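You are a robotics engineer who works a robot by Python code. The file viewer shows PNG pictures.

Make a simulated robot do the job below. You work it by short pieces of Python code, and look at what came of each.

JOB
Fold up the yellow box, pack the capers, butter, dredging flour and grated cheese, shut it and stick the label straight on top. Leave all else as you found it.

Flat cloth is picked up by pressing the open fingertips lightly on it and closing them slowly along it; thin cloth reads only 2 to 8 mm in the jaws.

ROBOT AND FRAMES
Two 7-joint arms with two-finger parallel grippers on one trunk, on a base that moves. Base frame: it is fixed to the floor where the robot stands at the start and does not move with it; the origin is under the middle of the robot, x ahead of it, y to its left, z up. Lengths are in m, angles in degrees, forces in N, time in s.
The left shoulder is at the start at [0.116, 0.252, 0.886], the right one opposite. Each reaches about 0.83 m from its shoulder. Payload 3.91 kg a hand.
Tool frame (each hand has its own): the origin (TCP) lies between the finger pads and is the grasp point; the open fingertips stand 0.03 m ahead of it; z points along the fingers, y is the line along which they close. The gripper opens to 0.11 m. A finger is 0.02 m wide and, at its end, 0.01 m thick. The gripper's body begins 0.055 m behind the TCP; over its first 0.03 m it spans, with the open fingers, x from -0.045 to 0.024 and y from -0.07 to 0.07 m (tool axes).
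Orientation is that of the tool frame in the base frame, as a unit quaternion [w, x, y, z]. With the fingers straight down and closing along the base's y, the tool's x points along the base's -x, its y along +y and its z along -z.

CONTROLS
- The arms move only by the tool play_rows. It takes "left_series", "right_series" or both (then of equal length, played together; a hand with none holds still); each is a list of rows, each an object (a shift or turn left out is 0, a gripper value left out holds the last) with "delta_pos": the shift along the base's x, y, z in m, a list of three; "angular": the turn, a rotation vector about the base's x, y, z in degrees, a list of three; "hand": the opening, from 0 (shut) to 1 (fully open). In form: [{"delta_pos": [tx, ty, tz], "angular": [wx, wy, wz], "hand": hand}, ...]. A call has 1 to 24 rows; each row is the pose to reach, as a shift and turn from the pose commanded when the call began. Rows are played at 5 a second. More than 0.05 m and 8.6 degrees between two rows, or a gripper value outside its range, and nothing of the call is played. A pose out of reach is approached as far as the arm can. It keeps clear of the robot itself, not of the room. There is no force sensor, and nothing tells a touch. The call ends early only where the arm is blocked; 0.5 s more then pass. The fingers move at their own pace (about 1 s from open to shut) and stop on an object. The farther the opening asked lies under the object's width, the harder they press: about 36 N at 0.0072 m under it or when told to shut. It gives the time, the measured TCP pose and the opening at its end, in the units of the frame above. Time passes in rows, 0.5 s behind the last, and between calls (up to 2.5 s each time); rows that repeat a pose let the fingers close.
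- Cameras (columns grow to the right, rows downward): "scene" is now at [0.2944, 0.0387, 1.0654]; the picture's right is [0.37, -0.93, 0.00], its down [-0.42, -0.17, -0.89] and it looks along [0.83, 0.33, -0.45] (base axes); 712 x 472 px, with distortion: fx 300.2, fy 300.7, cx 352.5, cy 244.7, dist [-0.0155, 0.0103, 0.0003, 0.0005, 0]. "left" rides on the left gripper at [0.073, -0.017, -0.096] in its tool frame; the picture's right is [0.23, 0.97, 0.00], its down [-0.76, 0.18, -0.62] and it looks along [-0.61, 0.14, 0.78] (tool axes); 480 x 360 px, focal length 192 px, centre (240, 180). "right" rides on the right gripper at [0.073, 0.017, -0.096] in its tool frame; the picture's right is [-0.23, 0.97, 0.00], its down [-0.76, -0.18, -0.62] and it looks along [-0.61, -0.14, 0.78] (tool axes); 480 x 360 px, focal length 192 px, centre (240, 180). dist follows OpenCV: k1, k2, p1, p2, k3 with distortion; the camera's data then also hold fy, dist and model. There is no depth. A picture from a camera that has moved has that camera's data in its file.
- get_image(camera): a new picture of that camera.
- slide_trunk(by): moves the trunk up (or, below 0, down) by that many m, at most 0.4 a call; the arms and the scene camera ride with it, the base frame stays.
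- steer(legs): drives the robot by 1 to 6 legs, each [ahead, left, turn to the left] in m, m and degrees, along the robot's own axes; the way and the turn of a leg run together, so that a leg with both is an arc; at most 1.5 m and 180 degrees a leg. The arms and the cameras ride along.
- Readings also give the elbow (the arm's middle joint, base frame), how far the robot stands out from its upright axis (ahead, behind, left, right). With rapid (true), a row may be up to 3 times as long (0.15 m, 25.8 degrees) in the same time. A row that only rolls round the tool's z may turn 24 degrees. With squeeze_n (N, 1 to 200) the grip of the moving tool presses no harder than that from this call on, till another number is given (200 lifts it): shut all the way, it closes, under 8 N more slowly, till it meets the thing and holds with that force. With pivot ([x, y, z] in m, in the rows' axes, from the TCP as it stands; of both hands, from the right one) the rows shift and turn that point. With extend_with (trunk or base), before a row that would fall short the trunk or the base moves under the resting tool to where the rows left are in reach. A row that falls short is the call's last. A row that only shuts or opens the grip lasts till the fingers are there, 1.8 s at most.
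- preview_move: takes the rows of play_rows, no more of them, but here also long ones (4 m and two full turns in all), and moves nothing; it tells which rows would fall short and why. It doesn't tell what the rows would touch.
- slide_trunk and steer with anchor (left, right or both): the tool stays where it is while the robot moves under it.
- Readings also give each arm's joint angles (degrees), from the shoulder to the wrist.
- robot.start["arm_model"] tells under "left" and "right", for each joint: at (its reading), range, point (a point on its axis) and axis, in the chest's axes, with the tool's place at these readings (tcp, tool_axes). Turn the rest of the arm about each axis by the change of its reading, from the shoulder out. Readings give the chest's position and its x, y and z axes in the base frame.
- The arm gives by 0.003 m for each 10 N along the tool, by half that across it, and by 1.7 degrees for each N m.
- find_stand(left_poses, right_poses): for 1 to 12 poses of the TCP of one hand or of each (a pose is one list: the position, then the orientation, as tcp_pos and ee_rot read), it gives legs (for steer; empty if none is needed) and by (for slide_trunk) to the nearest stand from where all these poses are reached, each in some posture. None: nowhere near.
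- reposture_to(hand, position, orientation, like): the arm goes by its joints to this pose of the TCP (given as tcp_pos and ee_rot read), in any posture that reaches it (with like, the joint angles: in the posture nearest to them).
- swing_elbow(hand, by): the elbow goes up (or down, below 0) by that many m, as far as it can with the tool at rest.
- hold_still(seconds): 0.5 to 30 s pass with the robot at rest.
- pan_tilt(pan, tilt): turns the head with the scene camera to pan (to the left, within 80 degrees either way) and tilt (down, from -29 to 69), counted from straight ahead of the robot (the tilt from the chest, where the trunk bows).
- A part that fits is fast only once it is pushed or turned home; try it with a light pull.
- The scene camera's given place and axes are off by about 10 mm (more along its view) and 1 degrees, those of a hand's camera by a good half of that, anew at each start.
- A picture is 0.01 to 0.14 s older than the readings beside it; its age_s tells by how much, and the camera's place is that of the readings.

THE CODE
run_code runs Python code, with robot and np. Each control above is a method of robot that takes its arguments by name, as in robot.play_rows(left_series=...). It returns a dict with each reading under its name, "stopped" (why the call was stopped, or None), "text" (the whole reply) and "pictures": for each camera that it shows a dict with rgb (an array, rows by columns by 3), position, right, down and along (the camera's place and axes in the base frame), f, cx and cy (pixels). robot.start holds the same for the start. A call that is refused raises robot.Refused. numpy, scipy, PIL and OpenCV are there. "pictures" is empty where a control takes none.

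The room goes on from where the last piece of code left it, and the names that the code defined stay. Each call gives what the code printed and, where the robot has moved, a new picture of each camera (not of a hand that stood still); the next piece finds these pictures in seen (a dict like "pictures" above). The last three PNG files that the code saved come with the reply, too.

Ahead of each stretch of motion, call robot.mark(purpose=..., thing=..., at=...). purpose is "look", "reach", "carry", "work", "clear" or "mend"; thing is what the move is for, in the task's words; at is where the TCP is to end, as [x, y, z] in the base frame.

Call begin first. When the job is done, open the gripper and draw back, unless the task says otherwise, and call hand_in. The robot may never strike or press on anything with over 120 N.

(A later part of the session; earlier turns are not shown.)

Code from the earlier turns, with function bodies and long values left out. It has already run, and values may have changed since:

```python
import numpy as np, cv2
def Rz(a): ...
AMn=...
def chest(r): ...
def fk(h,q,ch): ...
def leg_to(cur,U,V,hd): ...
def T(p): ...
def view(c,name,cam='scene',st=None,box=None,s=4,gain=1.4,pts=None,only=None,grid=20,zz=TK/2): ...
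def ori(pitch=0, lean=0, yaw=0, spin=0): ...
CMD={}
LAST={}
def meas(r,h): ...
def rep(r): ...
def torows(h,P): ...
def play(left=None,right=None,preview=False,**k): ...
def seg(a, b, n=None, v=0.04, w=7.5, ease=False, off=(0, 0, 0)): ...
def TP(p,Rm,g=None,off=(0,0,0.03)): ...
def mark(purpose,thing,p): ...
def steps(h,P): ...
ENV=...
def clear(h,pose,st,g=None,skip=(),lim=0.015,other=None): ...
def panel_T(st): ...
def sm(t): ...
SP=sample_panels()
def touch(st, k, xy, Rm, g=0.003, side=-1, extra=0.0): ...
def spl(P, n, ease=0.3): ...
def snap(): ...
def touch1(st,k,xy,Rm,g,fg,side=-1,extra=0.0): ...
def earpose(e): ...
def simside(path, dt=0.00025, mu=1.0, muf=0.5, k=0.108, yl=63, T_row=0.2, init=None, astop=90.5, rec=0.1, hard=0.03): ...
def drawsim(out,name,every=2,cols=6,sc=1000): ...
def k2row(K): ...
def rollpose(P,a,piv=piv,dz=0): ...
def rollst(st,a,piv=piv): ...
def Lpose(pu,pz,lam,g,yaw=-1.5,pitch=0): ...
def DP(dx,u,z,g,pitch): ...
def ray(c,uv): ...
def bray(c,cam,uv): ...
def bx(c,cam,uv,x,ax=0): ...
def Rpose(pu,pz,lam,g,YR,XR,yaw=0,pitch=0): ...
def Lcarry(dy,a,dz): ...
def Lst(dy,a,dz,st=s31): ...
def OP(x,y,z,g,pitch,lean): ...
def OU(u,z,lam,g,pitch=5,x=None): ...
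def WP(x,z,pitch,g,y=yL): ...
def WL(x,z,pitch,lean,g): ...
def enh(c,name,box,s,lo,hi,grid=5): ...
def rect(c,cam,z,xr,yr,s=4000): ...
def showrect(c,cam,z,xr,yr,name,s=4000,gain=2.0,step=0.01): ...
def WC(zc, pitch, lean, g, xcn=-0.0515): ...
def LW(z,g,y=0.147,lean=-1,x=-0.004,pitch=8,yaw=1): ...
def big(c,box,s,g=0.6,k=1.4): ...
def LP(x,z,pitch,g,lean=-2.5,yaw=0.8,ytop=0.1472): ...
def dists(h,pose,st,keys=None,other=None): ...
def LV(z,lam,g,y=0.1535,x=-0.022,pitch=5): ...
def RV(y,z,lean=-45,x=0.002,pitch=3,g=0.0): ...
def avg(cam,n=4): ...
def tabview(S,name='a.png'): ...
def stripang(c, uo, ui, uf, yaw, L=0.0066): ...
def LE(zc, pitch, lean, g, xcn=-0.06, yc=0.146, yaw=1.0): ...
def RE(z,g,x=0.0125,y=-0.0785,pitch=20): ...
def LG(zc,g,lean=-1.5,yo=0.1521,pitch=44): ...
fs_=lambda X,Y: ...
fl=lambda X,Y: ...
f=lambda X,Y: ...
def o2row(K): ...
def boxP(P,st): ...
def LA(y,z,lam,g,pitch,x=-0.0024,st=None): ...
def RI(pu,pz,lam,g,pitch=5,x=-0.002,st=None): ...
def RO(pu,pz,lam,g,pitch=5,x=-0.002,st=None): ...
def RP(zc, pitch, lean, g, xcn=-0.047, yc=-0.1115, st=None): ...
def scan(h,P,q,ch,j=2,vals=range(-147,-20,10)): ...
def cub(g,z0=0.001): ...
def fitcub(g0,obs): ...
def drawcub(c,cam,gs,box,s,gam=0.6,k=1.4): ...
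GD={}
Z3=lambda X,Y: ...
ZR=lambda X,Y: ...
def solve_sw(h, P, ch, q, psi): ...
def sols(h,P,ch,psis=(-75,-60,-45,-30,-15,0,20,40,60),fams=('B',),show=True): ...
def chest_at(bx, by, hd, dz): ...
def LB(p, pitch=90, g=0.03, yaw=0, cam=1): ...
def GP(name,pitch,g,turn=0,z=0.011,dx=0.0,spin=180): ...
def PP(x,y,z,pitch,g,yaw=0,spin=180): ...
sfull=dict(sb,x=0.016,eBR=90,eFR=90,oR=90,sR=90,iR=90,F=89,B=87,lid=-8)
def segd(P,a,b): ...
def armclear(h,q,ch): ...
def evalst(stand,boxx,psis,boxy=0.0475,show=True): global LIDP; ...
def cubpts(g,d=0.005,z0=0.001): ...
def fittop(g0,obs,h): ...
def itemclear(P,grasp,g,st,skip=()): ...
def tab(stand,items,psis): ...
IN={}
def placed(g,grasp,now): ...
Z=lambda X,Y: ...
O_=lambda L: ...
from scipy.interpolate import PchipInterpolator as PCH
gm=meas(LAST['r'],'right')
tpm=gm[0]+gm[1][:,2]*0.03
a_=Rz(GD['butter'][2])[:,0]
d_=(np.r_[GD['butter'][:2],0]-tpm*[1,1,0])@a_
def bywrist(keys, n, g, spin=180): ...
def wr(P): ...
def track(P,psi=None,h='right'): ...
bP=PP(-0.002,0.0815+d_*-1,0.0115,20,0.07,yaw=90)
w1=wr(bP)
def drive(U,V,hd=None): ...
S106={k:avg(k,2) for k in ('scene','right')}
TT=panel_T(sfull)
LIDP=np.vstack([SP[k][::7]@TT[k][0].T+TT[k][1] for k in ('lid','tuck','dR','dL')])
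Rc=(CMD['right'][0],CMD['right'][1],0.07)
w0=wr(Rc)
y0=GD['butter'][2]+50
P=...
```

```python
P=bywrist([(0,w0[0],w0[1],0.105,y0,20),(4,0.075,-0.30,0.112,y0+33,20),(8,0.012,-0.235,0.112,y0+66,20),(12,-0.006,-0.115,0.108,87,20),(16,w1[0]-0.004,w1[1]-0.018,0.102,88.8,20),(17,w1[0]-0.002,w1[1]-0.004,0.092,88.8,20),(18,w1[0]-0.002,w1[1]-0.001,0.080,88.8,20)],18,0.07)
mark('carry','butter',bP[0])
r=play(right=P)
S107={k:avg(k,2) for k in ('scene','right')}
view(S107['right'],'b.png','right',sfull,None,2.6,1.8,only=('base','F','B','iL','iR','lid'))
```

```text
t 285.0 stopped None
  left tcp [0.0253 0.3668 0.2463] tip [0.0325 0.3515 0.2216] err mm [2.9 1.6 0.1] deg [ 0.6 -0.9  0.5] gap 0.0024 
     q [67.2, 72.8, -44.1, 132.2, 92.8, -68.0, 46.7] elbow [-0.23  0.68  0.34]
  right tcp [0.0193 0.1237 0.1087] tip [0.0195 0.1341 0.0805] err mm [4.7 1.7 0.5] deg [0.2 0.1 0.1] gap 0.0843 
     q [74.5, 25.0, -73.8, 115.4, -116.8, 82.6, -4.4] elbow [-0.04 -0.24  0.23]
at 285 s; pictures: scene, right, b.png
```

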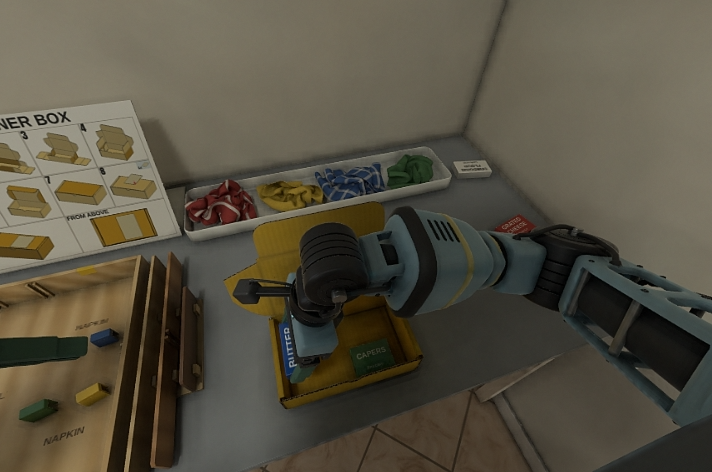

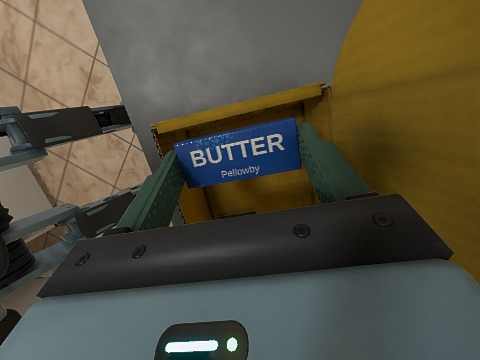

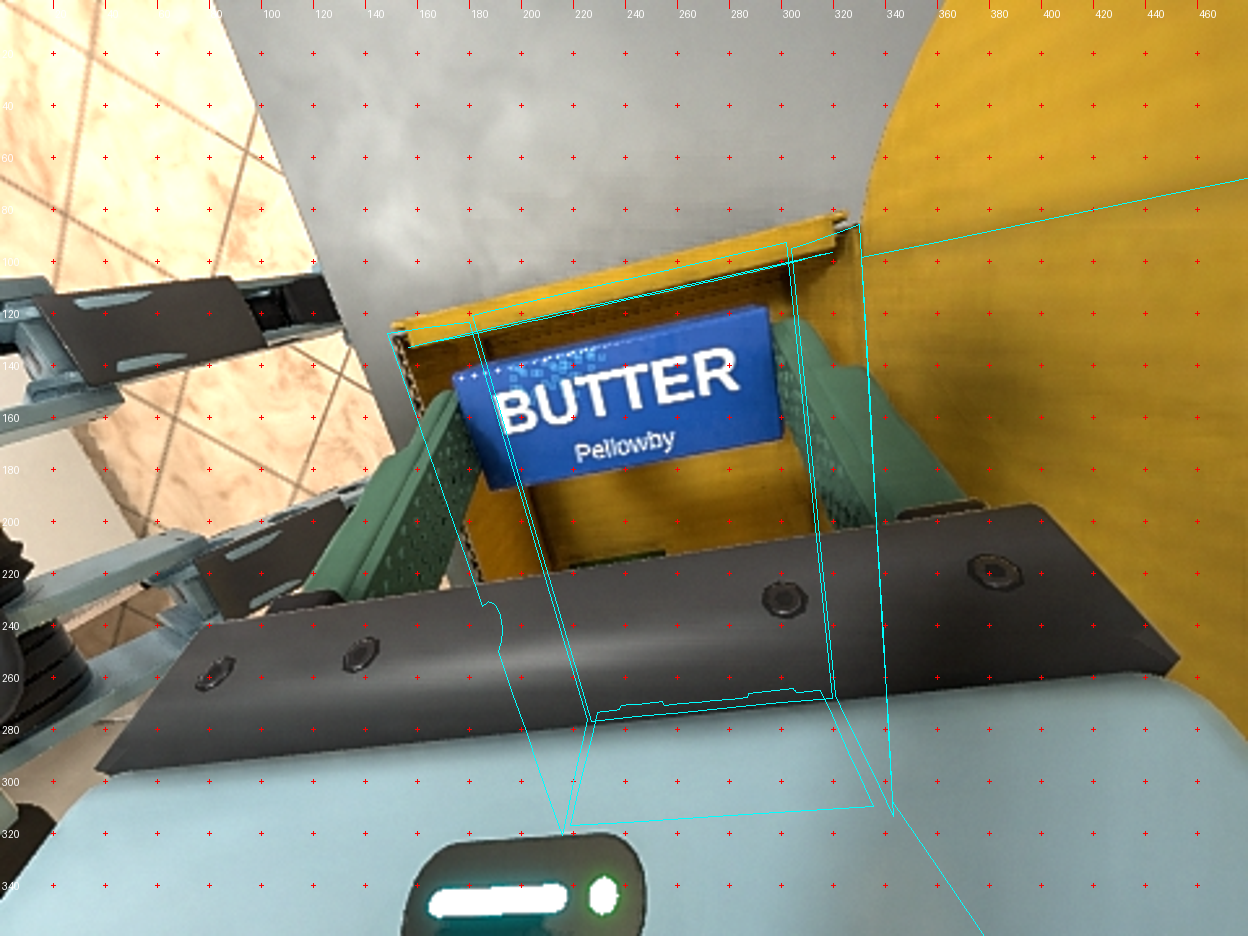

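```python
Rc=(CMD['right'][0],CMD['right'][1],0.07)
b2=(Rc[0]+[-0.0005,0,0.0115-0.080],Rc[1],0.07)
mark('carry','butter',b2[0])
r=play(right=seg(Rc,b2,5,ease=True))
m_=meas(r,'right');IN['butter']=placed(GD['butter'],gm,m_);print(IN['butter'].round(4));ENV['butter']=cubpts(IN['butter'])
S108={k:avg(k,2) for k in ('right',)}
big(S108['right'],(80,40,400,260),3.5).save('b.png')
Rc=(CMD['right'][0],CMD['right'][1],0.094);w0=wr(Rc);yf=GD['flour'][2]
fpre=TP([0.272,-0.423,0.088],ori(31,0,yf,180),0.11);w2=wr(fpre)
P=bywrist([(0,w0[0],w0[1],0.0115,88.8,20),(1,w0[0],w0[1],0.04,88.8,20),(2,w0[0],w0[1]-0.003,0.075,88.8,20),(3,w0[0]-0.002,w0[1]-0.022,0.098,88.8,20),(7,-0.005,-0.125,0.11,86,20),(11,0.012,-0.25,0.115,62,22),(15,0.085,-0.335,0.112,30,26),(21,w2[0],w2[1],0.088,yf,31)],21,0.094)
P=[Rc]+[(x[0],x[1],0.094 if i<9 else 0.11) for i,x in enumerate(P)]
print(steps('right',P));track(P);print([clear('right',x,sfull,lim=0.02) for x in P])
```

```text
t 286.4 stopped None
  left tcp [0.0253 0.367  0.2463] tip [0.0325 0.3516 0.2216] err mm [2.8 1.7 0.1] deg [ 0.6 -0.9  0.5] gap 0.0024 
     q [67.2, 72.9, -44.1, 132.2, 92.8, -68.0, 46.7] elbow [-0.22  0.69  0.34]
  right tcp [0.0171 0.1229 0.0403] tip [0.0173 0.1333 0.0121] err mm [3.  0.9 0.6] deg [0.2 0.1 0.1] gap 0.0843 
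     q [68.7, 25.3, -77.8, 109.9, -123.1, 75.5, -8.6] elbow [-0.06 -0.24  0.21]
[ 0.0172  0.1291 88.9753  0.0344  0.0852  0.02    0.004 ]
(np.float64(0.046), np.float64(8.5))
psi -26 margin [ 95.  48.  69.  11.  37.  26. 148.] step 10.0 end [  59.   55.  -32.   72. -127.   65.   17.] elbow y min -0.419 z min 0.21 forearm-lid 0.046
['base:f-tip:5 F:f-:2 B:f+:11 lid:f+:13 eFL:f-tip:19 eBL:f+tip:19 iL:f-tip:12 butter:f+tip:1 table:f-tip:8', 'F:f-:2 B:f+:13 lid:f+:13 eFL:f-tip:19 eBL:f+tip:19 iL:f+tip:12 butter:f+tip:13', 'F:f-tip:8 B:f+tip:19 lid:f+:18 sL:f+tip:18 iL:f+tip:18', '', '', '', '', '', '', '', '', '', '', '', '', '', '', '', '', '', '', '']
at 286 s; pictures: scene, right, b.png
```

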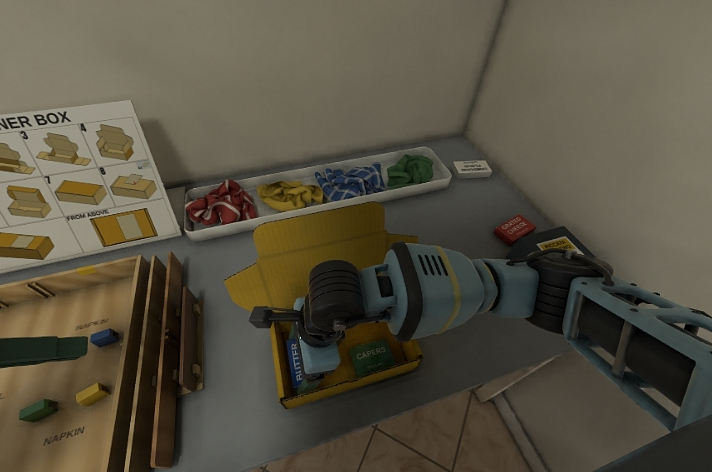

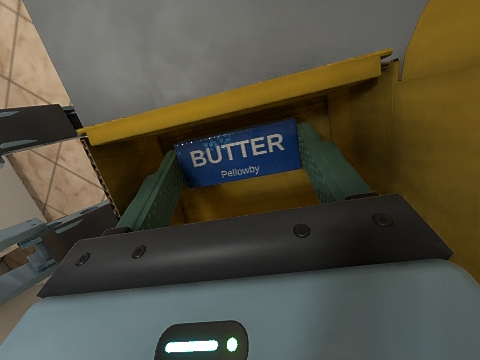

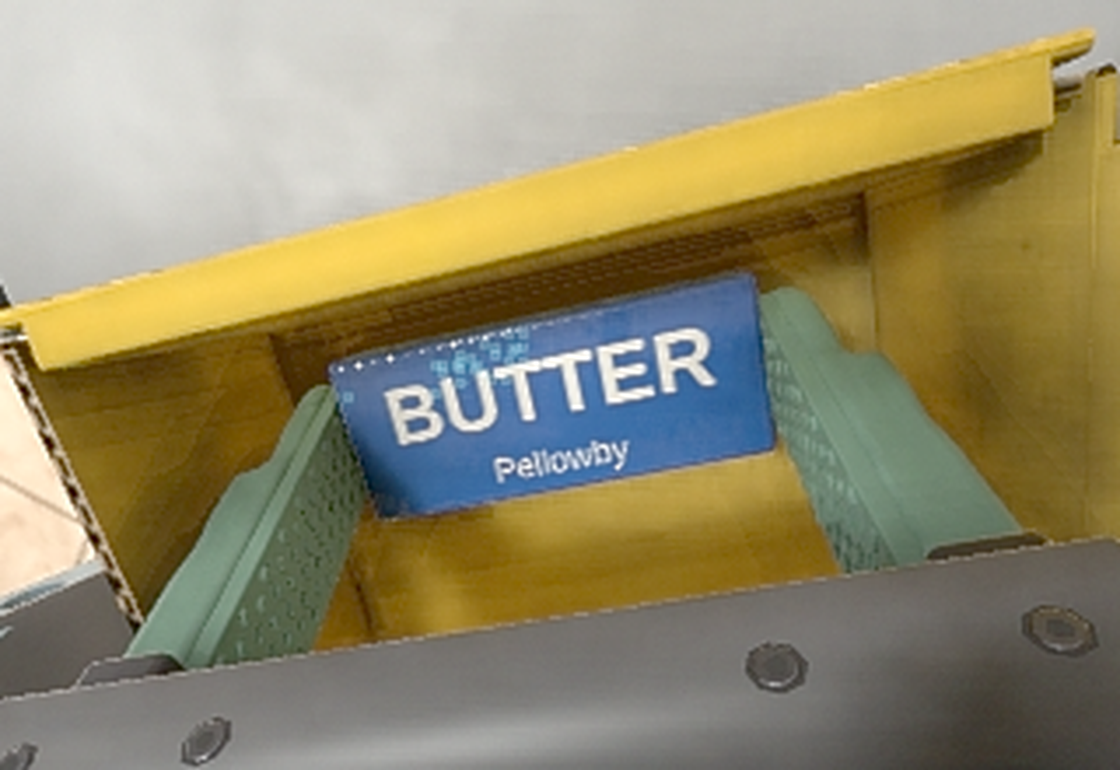

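```python
mark('clear','butter',P[4][0])
r=play(right=P,squeeze_n=200)
S109={k:avg(k,2) for k in ('scene','right')}
drawcub(S109['scene'],'scene',[IN['capers'],IN['butter']],(250,270,440,420),6).save('a.png')
mark('reach','dredging flour',fpre[0]+[0.11,-0.032,0])
r=drive(-0.243,0.085)
S110={k:avg(k,3) for k in ('scene','right')}
drawcub(S110['right'],'right',[GD['flour']],(0,0,480,360),2.6).save('b.png')
```

```text
t 291.5 stopped None
  left tcp [0.0252 0.3669 0.2463] tip [0.0324 0.3515 0.2216] err mm [2.8 1.6 0.1] deg [ 0.6 -0.9  0.5] gap 0.0024 
     q [67.1, 72.8, -44.2, 132.1, 92.7, -67.9, 46.7] elbow [-0.22  0.69  0.34]
  right tcp [ 0.2592 -0.4196  0.1148] tip [ 0.2745 -0.4227  0.0892] err mm [2.4 0.3 1.1] deg [ 0.1 -0.3 -0.2] gap 0.1104 
     q [71.8, 61.5, -55.7, 71.6, -117.5, 56.2, 22.6] elbow [-0.15 -0.41  0.31]
leg [ 0.1121 -0.0348  0.    ]
t 293.3 stopped None
  left tcp [0.1383 0.3359 0.2442] tip [0.1456 0.3205 0.2195] err mm [2.8 1.6 0.1] deg [ 0.6 -0.9  0.5] gap 0.0024 
     q [67.1, 72.8, -44.2, 132.1, 92.7, -67.9, 46.7] elbow [-0.11  0.65  0.34]
  right tcp [ 0.3746 -0.4491  0.1141] tip [ 0.3898 -0.4521  0.0885] err mm [2.4 0.4 1.1] deg [ 0.1 -0.3 -0.2] gap 0.1104 
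     q [71.8, 61.5, -55.7, 71.6, -117.6, 56.1, 22.5] elbow [-0.03 -0.44  0.31]
base [-0.2439  0.0868] 25.5 chest [-0.2189  0.0866  0.4114]
at 293 s; pictures: scene, right, left, a.png, b.png
```

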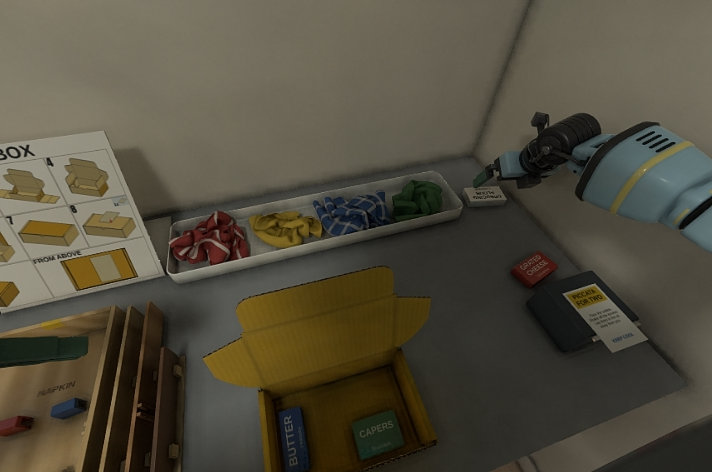

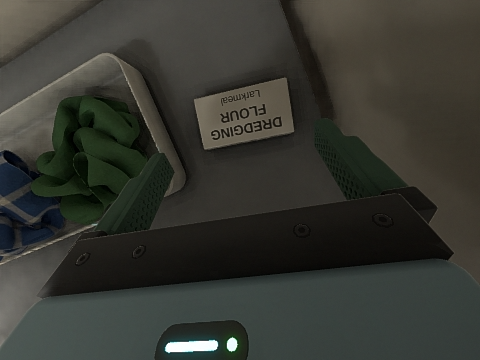

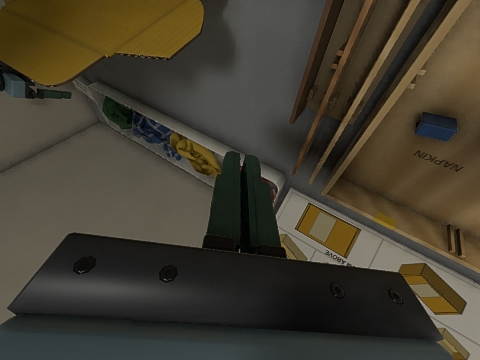

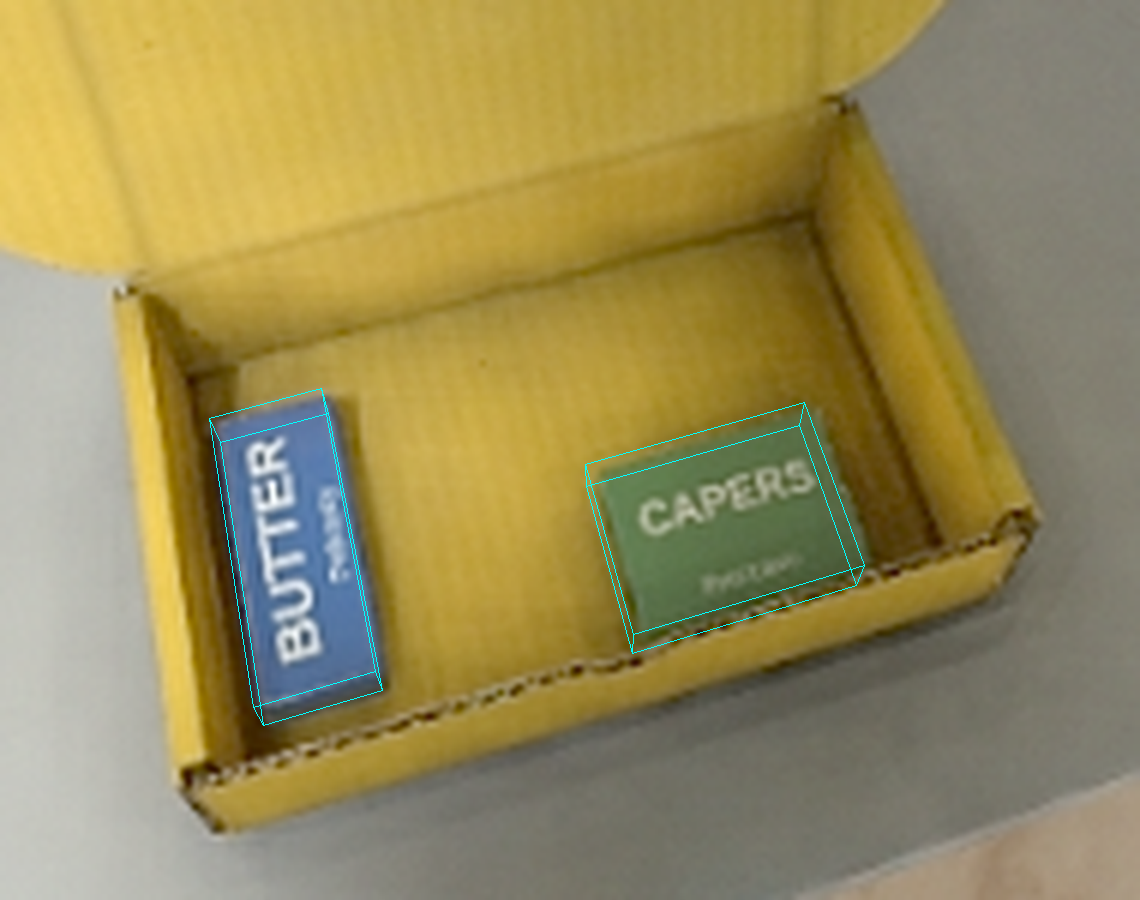

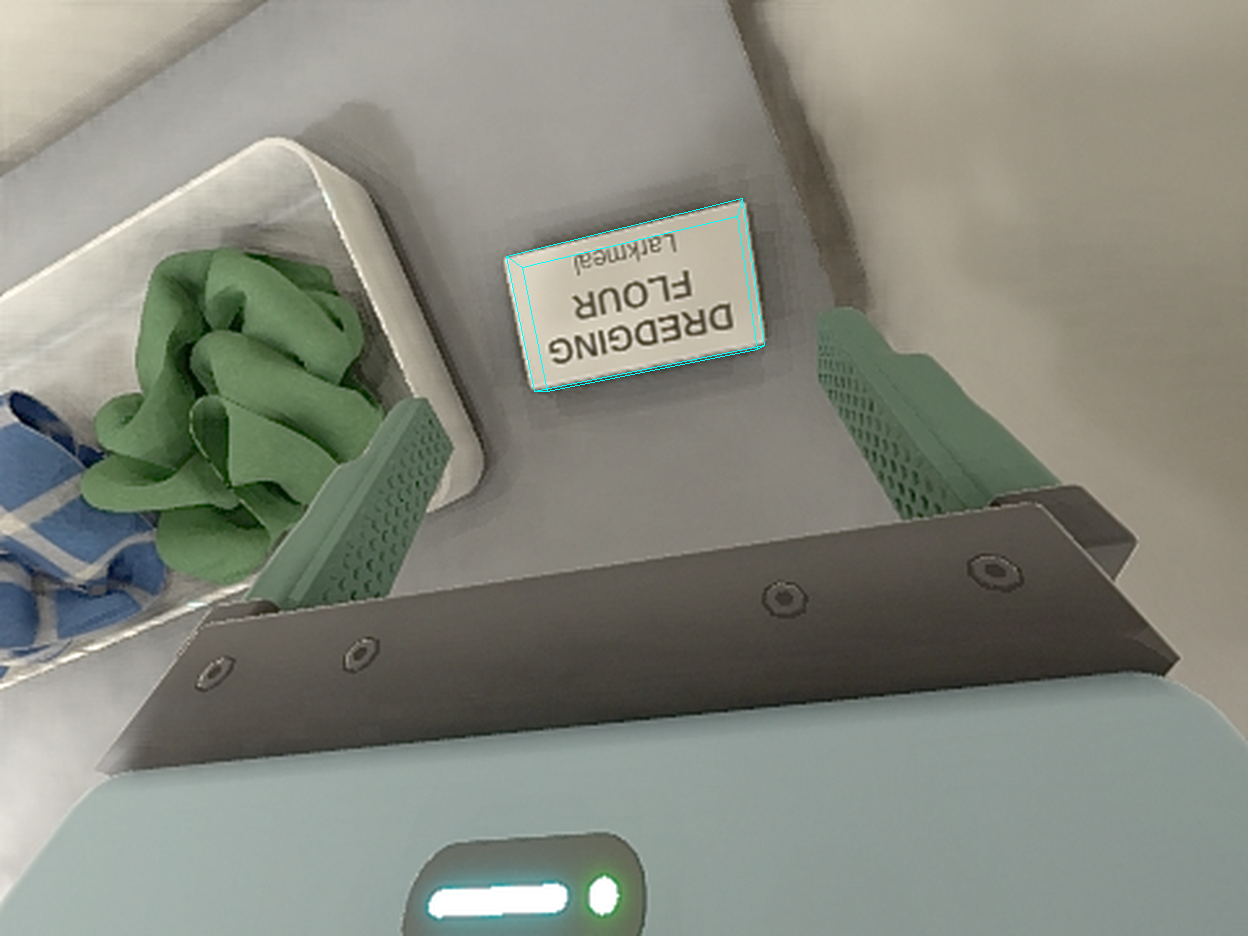

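```python
c=S110['right'];O_=lambda L:[(c,'right',k,Z(*uv)) for k,uv in L]
GD['flour']=fittop(GD['flour'],O_([((1,1,1),(504,256)),((1,-1,1),(744,198)),((-1,-1,1),(765,346)),((-1,1,1),(532,391))]),0.020);ENV['flour']=cubpts(GD['flour'])
Rc=(CMD['right'][0],CMD['right'][1],0.11)
g1=GP('flour',30,0.11,z=0.010,dx=0.001);g1=(g1[0]+[-0.0025,-0.0004,0],g1[1],0.11);ap=g1[0]-g1[1][:,2]*0.04
P=spl([Rc,(ap,g1[1],0.11),g1],5,ease=0.6)
print([clear('right',x,sfull,lim=0.02) for x in P]);track(P)
rr=robot.preview_move(right_series=torows('right',P));print(rr['text'])
if 'every row' in rr['text']:
    mark('reach','dredging flour',g1[0])
    r=play(right=P+[(g1[0],g1[1],0.11),(g1[0],g1[1],0.084)],squeeze_n=15)
    S111={k:avg(k,2) for k in ('scene','right')}
    drawcub(S111['right'],'right',[GD['flour']],(0,0,480,360),2.2).save('b.png')
```

```text
[  0.4232  -0.4638 -11.6751   0.0573   0.0996] [0.0, -0.1, -0.1, 0.1, 0.1, -0.1, -0.1, 0.1]
['', '', 'tray:f-tip:16 flour:f-tip:12', 'tray:f-:11 flour:f-tip:4 table:f-tip:15', 'tray:f-:10 flour:f-tip:4 table:f-tip:5']
psi -10 margin [ 95.  72.  86.  44.  47.  60. 151.] step 7.0 end [  75.   49.  -61.   46. -112.   47.   10.] elbow y min -0.436 z min 0.28 forearm-lid 0.24
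every row is in reach
t 295.7 stopped None
  left tcp [0.1396 0.3364 0.2449] tip [0.1469 0.321  0.2202] err mm [4.1 2.1 0.8] deg [ 0.6 -0.9  0.5] gap 0.0024 
     q [67.1, 72.8, -44.2, 132.1, 92.7, -67.9, 46.7] elbow [-0.11  0.65  0.34]
  right tcp [ 0.4092 -0.4606  0.039 ] tip [ 0.4241 -0.4636  0.0131] err mm [2.2 0.8 3. ] deg [ 0.1 -0.3  0. ] gap 0.0985 
     q [72.8, 48.0, -56.1, 46.4, -115.1, 47.9, 9.1] elbow [ 0.02 -0.39  0.28]
at 296 s; pictures: scene, right, b.png
```

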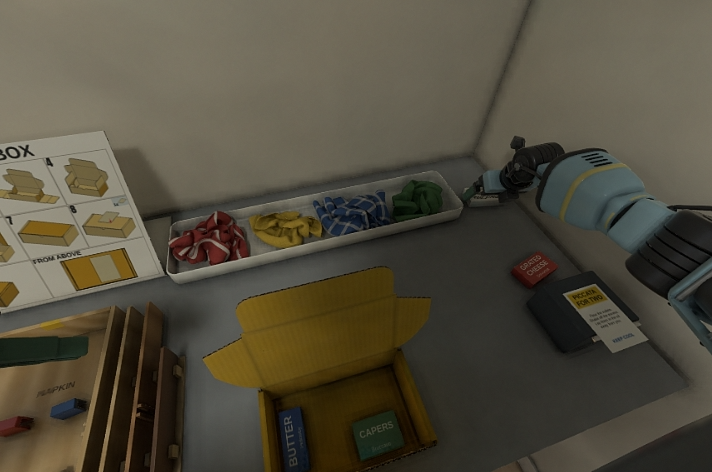

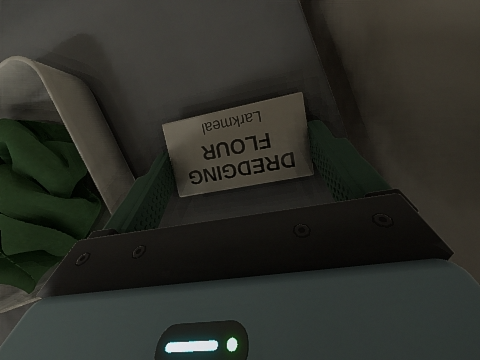

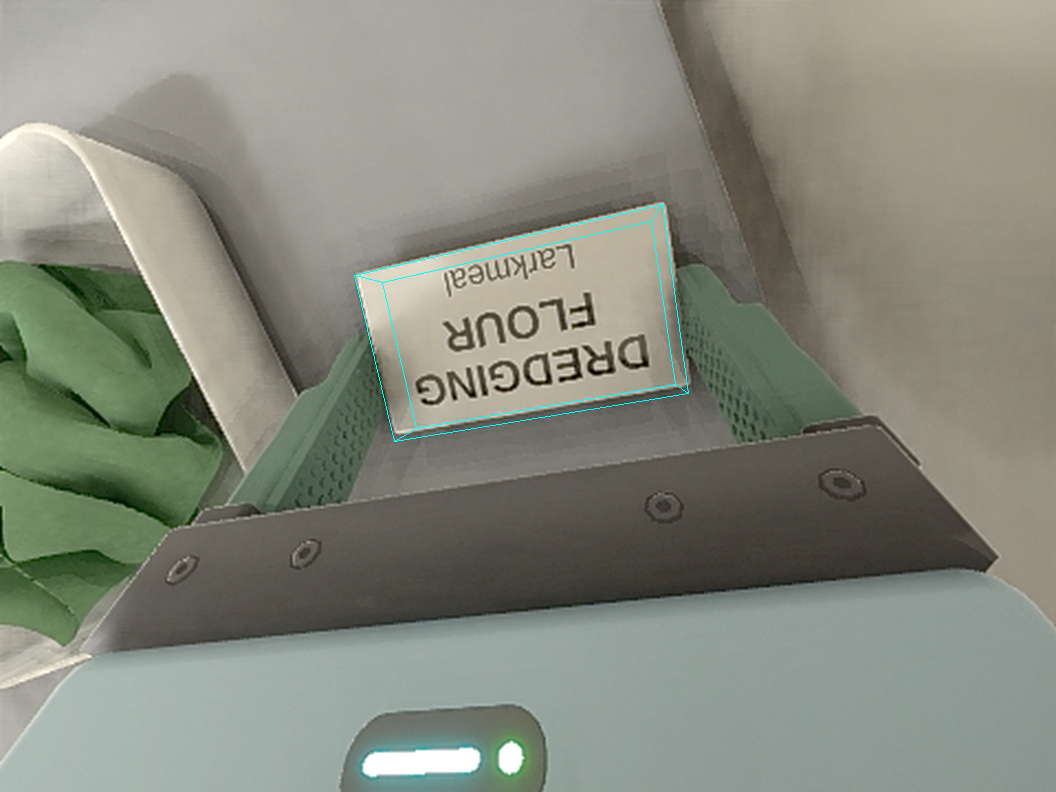

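```python
gm=meas(LAST['r'],'right');tpm=gm[0]+gm[1][:,2]*0.03;a_=Rz(GD['flour'][2])[:,0];d_=(np.r_[GD['flour'][:2],0]-tpm*[1,1,0])@a_+0.001;GD['flour'][:2]=(tpm+a_*d_)[:2];print('offset',d_,tpm)
Rc=(CMD['right'][0],CMD['right'][1],0.084);tp=Rc[0]+Rc[1][:,2]*0.03
P=spl([Rc,TP(tp+[-0.008,0.001,0.035],Rc[1],0.084),TP([0.36,-0.42,0.105],ori(30,0,-3,180),0.084)],5,ease=0.5);print(steps('right',P))
print(itemclear(P,gm,GD['flour'],sfull,skip=('flour','base')));ENV.pop('flour');print([clear('right',(x[0],x[1],0.099),sfull,lim=0.02) for x in P]);track(P)
fP=PP(0.031-d_,-0.0385,0.015,30,0.084)
mark('carry','dredging flour',fP[0])
r=play(right=P)
r=drive(-0.388,0.108,25.0)
S112={k:avg(k,2) for k in ('scene','right')}
view(S112['scene'],'a.png','scene',sfull,(170,180,430,420),4.5,1.4)
Rc=(CMD['right'][0],CMD['right'][1],0.084);w0=wr(Rc);w1=wr(fP);print(w0,w1)
P=bywrist([(0,w0[0],w0[1],0.105,-3.3,30),(3,0.02,-0.345,0.118,3,30),(6,-0.07,-0.26,0.115,10,30),(9,-0.09,-0.15,0.11,8,30),(12,w1[0]-0.012,w1[1]-0.04,0.104,1,30),(13,w1[0]-0.006,w1[1]-0.012,0.098,-0.8,30),(14,w1[0]-0.003,w1[1]-0.001,0.088,-1.2,30)],14,0.084)
print(steps('right',P));track(P+[fP]);print(itemclear(P+seg(P[-1],fP,3),gm,GD['flour'],sfull,skip=('flour','base')));print([clear('right',(x[0],x[1],0.099),sfull,lim=0.02) for x in P+seg(P[-1],fP,3)])
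rr=robot.preview_move(right_series=torows('right',P+seg(P[-1],fP,3)));print(rr['text'])
```

```text
offset 0.00020161228084286166 [ 0.4241 -0.4636  0.0131]
(np.float64(0.031), np.float64(3.5))
['tray:30', 'tray:29', 'tray:36', 'tray:48', 'F:50']
['tray:f-:19', '', '', '', '']
psi -14 margin [ 98.  74.  92.  50.  46.  53. 154.] step 9.0 end [  62.   65.  -43.   83. -117.   62.   17.] elbow y min -0.452 z min 0.28 forearm-lid 0.24
t 297.2 stopped None
  left tcp [0.1397 0.3365 0.2448] tip [0.1469 0.3211 0.2201] err mm [4.1 2.2 0.7] deg [ 0.6 -0.9  0.6] gap 0.0024 
     q [67.1, 72.8, -44.2, 132.1, 92.7, -67.9, 46.7] elbow [-0.11  0.65  0.34]
  right tcp [ 0.3483 -0.4186  0.1323] tip [ 0.3632 -0.4194  0.1063] err mm [3.3 0.6 1.3] deg [-0.1  0.1 -0.1] gap 0.0986 
     q [70.1, 66.6, -54.7, 82.4, -113.6, 58.5, 19.3] elbow [-0.05 -0.46  0.32]
leg [-0.1435  0.0258 -0.5   ]
t 299.1 stopped None
  left tcp [-0.0047  0.3542  0.2437] tip [0.0024 0.3388 0.219 ] err mm [4.1 2.2 0.7] deg [ 0.6 -0.9  0.6] gap 0.0024 
     q [67.1, 72.8, -44.2, 132.1, 92.7, -67.9, 46.7] elbow [-0.26  0.67  0.34]
  right tcp [ 0.1995 -0.4022  0.1349] tip [ 0.2145 -0.4031  0.1089] err mm [3.3 0.6 1.3] deg [-0.1  0.1 -0.1] gap 0.0986 
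     q [70.0, 66.7, -54.7, 82.6, -113.8, 58.2, 19.5] elbow [-0.2  -0.44  0.32]
base [-0.3875  0.1099] 24.8 chest [-0.3626  0.1069  0.4124]
[ 0.101  -0.3976  0.2979] [-0.063   0.0107  0.2055]
(np.float64(0.049), np.float64(2.9))
psi -8 margin [82. 56. 49.  2. 11. 22. 75.] step 20.0 end [  81.   33.  -98.  120. -153.   85.   97.] elbow y min -0.463 z min 0.26 forearm-lid 0.117
['disp:43', 'disp:30', 'disp:30', 'disp:32', 'F:50', 'F:50', 'F:50', 'F:50', 'sR:31', 'sR:27', 'sR:25', 'sR:23', 'sR:19', 'lid:17', 'B:14', 'capers:6', 'capers:5']
['', '', '', '', '', '', '', '', '', '', '', '', '', 'sR:f+tip:16 iR:f+tip:16', 'eBR:f+tip:14 oR:f+:15 sR:f+:8 iR:f+tip:7', 'eFR:f+:16 eBR:f+:9 oR:f+:12 sR:f+:4 iR:f+:2', 'base:f-tip:7 F:rail:14 eFR:f+:10 eBR:f+:9 oR:f+car:11 sR:f+car:3 iR:f+car:2 capers:f+:18 table:f-tip:10']
every row is in reach
at 299 s; pictures: scene, right, left, a.png
```

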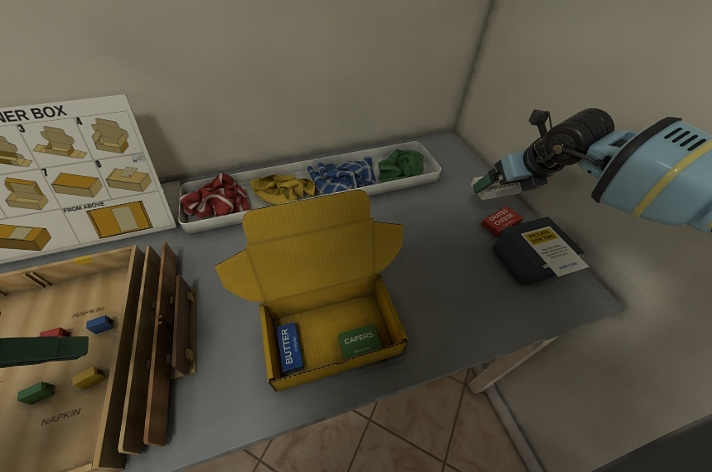

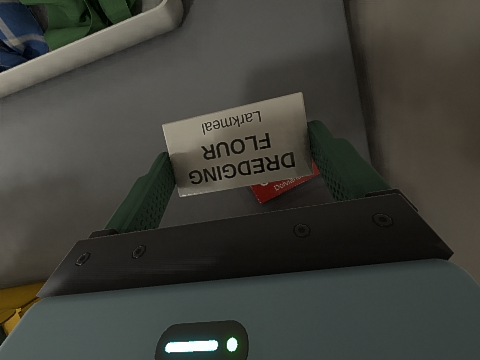

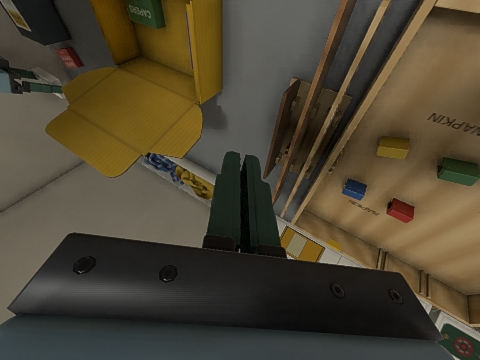

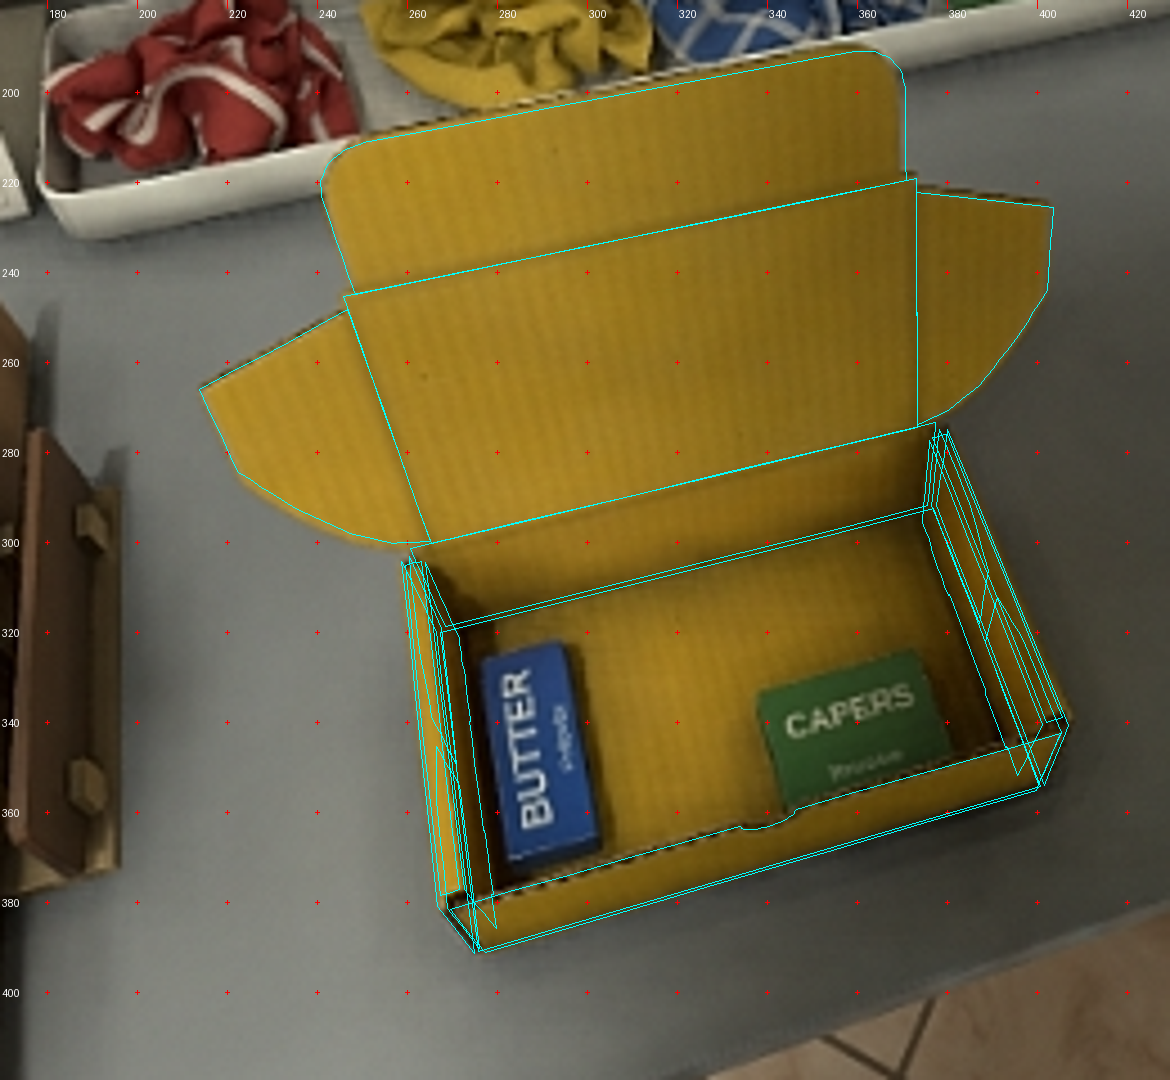

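```python
P=bywrist([(0,w0[0],w0[1],0.1076,-3.3,30),(3,0.025,-0.335,0.118,3,30),(6,-0.05,-0.25,0.115,10,30),(9,-0.072,-0.145,0.11,8,30),(12,w1[0]-0.012,w1[1]-0.04,0.104,1,30),(13,w1[0]-0.007,w1[1]-0.012,0.098,-0.8,30),(14,w1[0]-0.003,w1[1]-0.001,0.088,-1.2,30)],14,0.084)
print(steps('right',P));track(P);print(itemclear(P,gm,GD['flour'],sfull,skip=('flour','base')))
r=play(right=P)
S113={k:avg(k,3) for k in ('scene','right')}
view(S113['right'],'b.png','right',sfull,None,2.6,1.8,only=('base','F','B','iL','iR','oR','lid'))
```

```text
(np.float64(0.044), np.float64(2.9))
psi -8 margin [82. 57. 54.  6. 21. 22. 75.] step 15.0 end [  87.   34.  -93.  128. -143.   93.   97.] elbow y min -0.461 z min 0.3 forearm-lid 0.134
['disp:45', 'disp:31', 'disp:30', 'disp:37', 'F:50', 'F:50', 'dR:43', 'dR:34', 'sR:30', 'sR:27', 'sR:25', 'sR:23', 'sR:19', 'lid:17']
t 302.4 stopped None
  left tcp [-0.004   0.3536  0.2446] tip [0.0031 0.3382 0.2199] err mm [4.9 1.6 1.6] deg [ 0.6 -0.9  0.6] gap 0.0024 
     q [67.1, 72.8, -44.2, 132.1, 92.7, -67.9, 46.7] elbow [-0.26  0.67  0.34]
  right tcp [0.0331 0.0083 0.1156] tip [0.048  0.008  0.0896] err mm [4.1 0.6 1.6] deg [-0.1  0.2  0. ] gap 0.0986 
     q [74.4, 32.9, -78.9, 126.7, -148.4, 99.2, 86.0] elbow [-0.09 -0.29  0.24]
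at 302 s; pictures: scene, right, b.png
```

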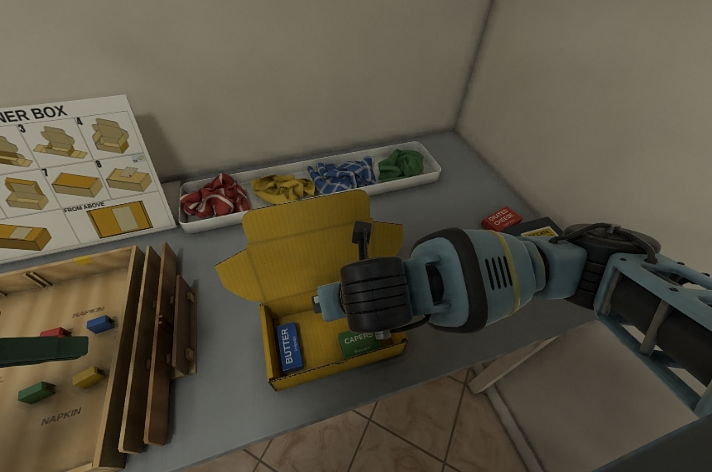

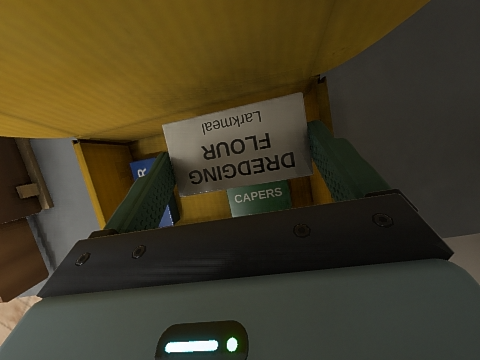

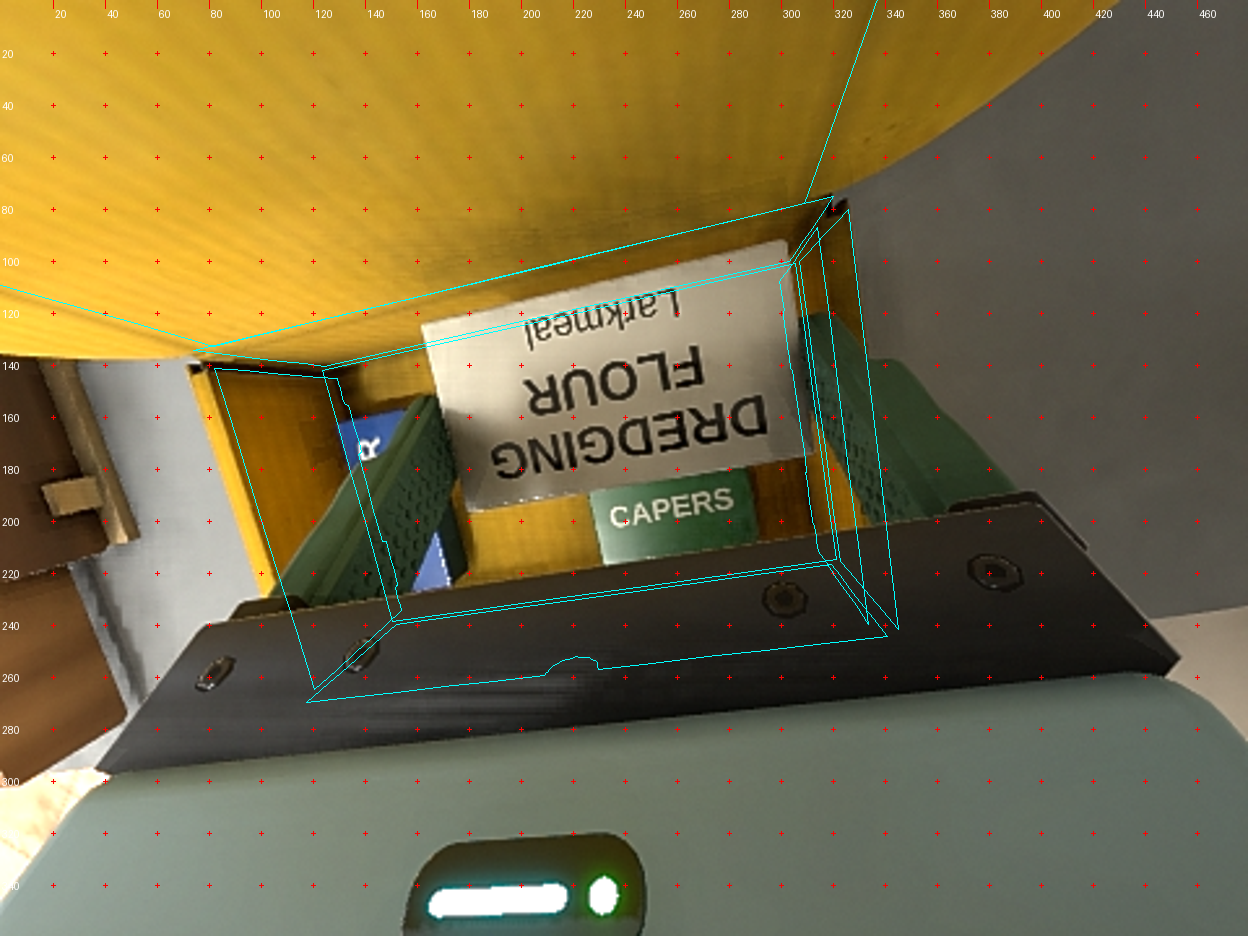

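```python
Rc=(CMD['right'][0],CMD['right'][1],0.084)
f2=(Rc[0]+[0.0,0.002,0.0142-0.088],Rc[1],0.084)
r=play(right=seg(Rc,f2,6,ease=True))
if r['stopped']: CMD['right']=meas(r,'right')
m_=meas(r,'right');IN['flour']=placed(GD['flour'],gm,m_);print(IN['flour'].round(4));ENV['flour']=cubpts(IN['flour'])
S114={k:avg(k,2) for k in ('scene','right')}
big(S114['right'],(40,20,440,280),3).save('b.png')
```

```text
t 303.9 stopped None
  left tcp [-0.0041  0.3539  0.2446] tip [0.003  0.3385 0.2199] err mm [4.7 1.8 1.6] deg [ 0.6 -0.9  0.6] gap 0.0024 
     q [67.1, 72.8, -44.1, 132.1, 92.7, -67.9, 46.7] elbow [-0.26  0.67  0.34]
  right tcp [0.0323 0.0102 0.0423] tip [0.0472 0.0099 0.0163] err mm [3.3 0.5 2.1] deg [ 0.1  0.1 -0. ] gap 0.0986 
     q [67.9, 32.4, -83.7, 119.3, -157.8, 90.3, 86.2] elbow [-0.11 -0.29  0.21]
[ 0.0474  0.0099 -1.2442  0.0573  0.0996  0.02    0.004 ]
at 304 s; pictures: scene, right, b.png
```

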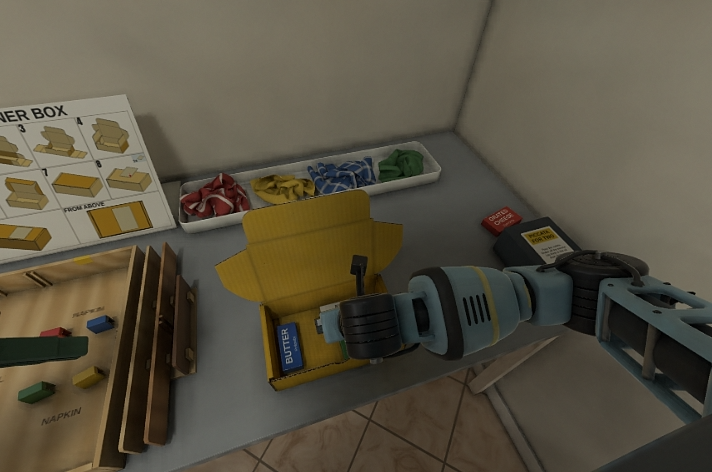

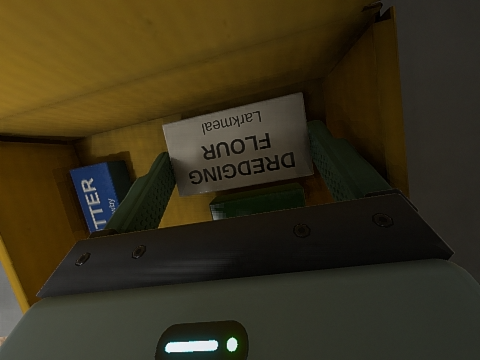

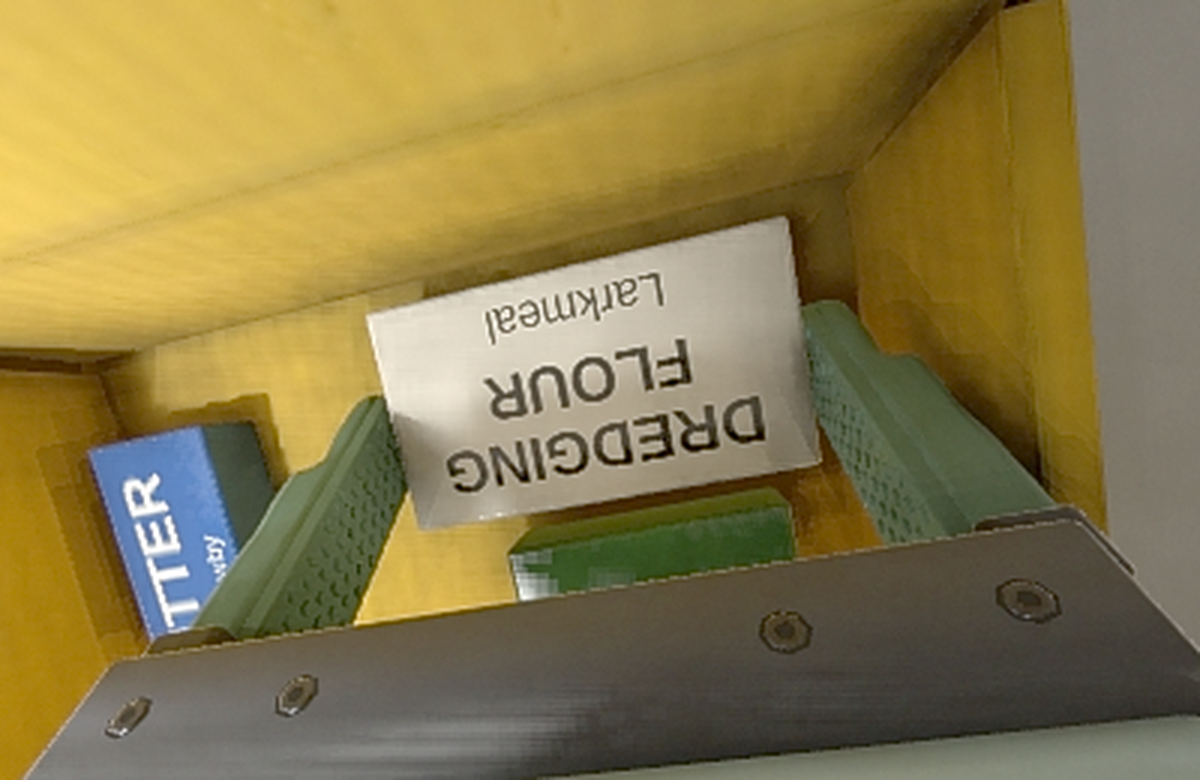

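```python
Rc=(CMD['right'][0],CMD['right'][1],0.0986);lp=Rc[0]+Rc[1]@[0,-0.0493,0.03];print(lp)
def NP(dy,dz,lean,g): return TP(lp+[0,dy,dz],ori(30,lean,-1.2,180),g,off=(0,-g/2,0.03))
n1=NP(0.005,0,0,0.106);n2=NP(0.005,0,7,0.106);n3=NP(0.005,-0.0005,14,0.106);n4=(n3[0],n3[1],0.089);n5=(n3[0],n3[1],0.0735)
P=[n1,n2,n3,n4,n5,n5]
print(steps('right',P));print([clear('right',x,sfull,lim=0.012) for x in P]);track(P)
print('left pad end',n5[0]+n5[1]@[0,-0.0735/2,0.03])
mark('work','dredging flour: slide it to the side',n5[0])
r=play(right=P,squeeze_n=15)
S115={k:avg(k,3) for k in ('scene','right')}
big(S115['right'],(40,20,440,280),3).save('b.png')
```

```text
[0.045  0.0587 0.0142]
(np.float64(0.007), np.float64(7.0))
['base:f-tip:7 F:rail:11 eFR:f+:8 eBR:f+:8 oR:f+car:10 sR:f+car:2 iR:f+car:1 flour:f+tip:3 table:f-tip:9', 'base:f-tip:6 F:rail:11 eBR:f+:11 sR:f+:9 iR:f+:4 flour:f+tip:2 table:f-tip:8', 'base:f-tip:4 F:rail:10 iR:f+:9 flour:f-tip:3 table:f-tip:7', 'base:f-tip:6 F:rail:10 flour:f-tip:-4 table:f-tip:9', 'base:f-tip:8 F:rail:10 flour:f-tip:-4 table:f-tip:11', 'base:f-tip:8 F:rail:10 flour:f-tip:-4 table:f-tip:11']
psi -22 margin [98. 47. 59. 24.  6. 10. 85.] step 8.0 end [  72.   24.  -88.  115. -157.  105.   84.] elbow y min -0.292 z min 0.21 forearm-lid 0.12
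left pad end [0.0447 0.0479 0.0176]
t 306.8 stopped None
  left tcp [-0.0041  0.3539  0.2445] tip [0.003  0.3385 0.2198] err mm [4.7 1.8 1.5] deg [ 0.6 -0.9  0.6] gap 0.0024 
     q [67.2, 72.9, -44.1, 132.2, 92.8, -68.0, 46.7] elbow [-0.26  0.67  0.34]
  right tcp [0.0325 0.0211 0.0505] tip [0.0472 0.0143 0.0253] err mm [ 3.4  2.3 -1.2] deg [-0.1  0.1 -0.5] gap 0.073 
     q [77.1, 23.8, -92.6, 114.6, -152.5, 103.3, 88.1] elbow [-0.07 -0.25  0.24]
at 307 s; pictures: scene, right, b.png
```

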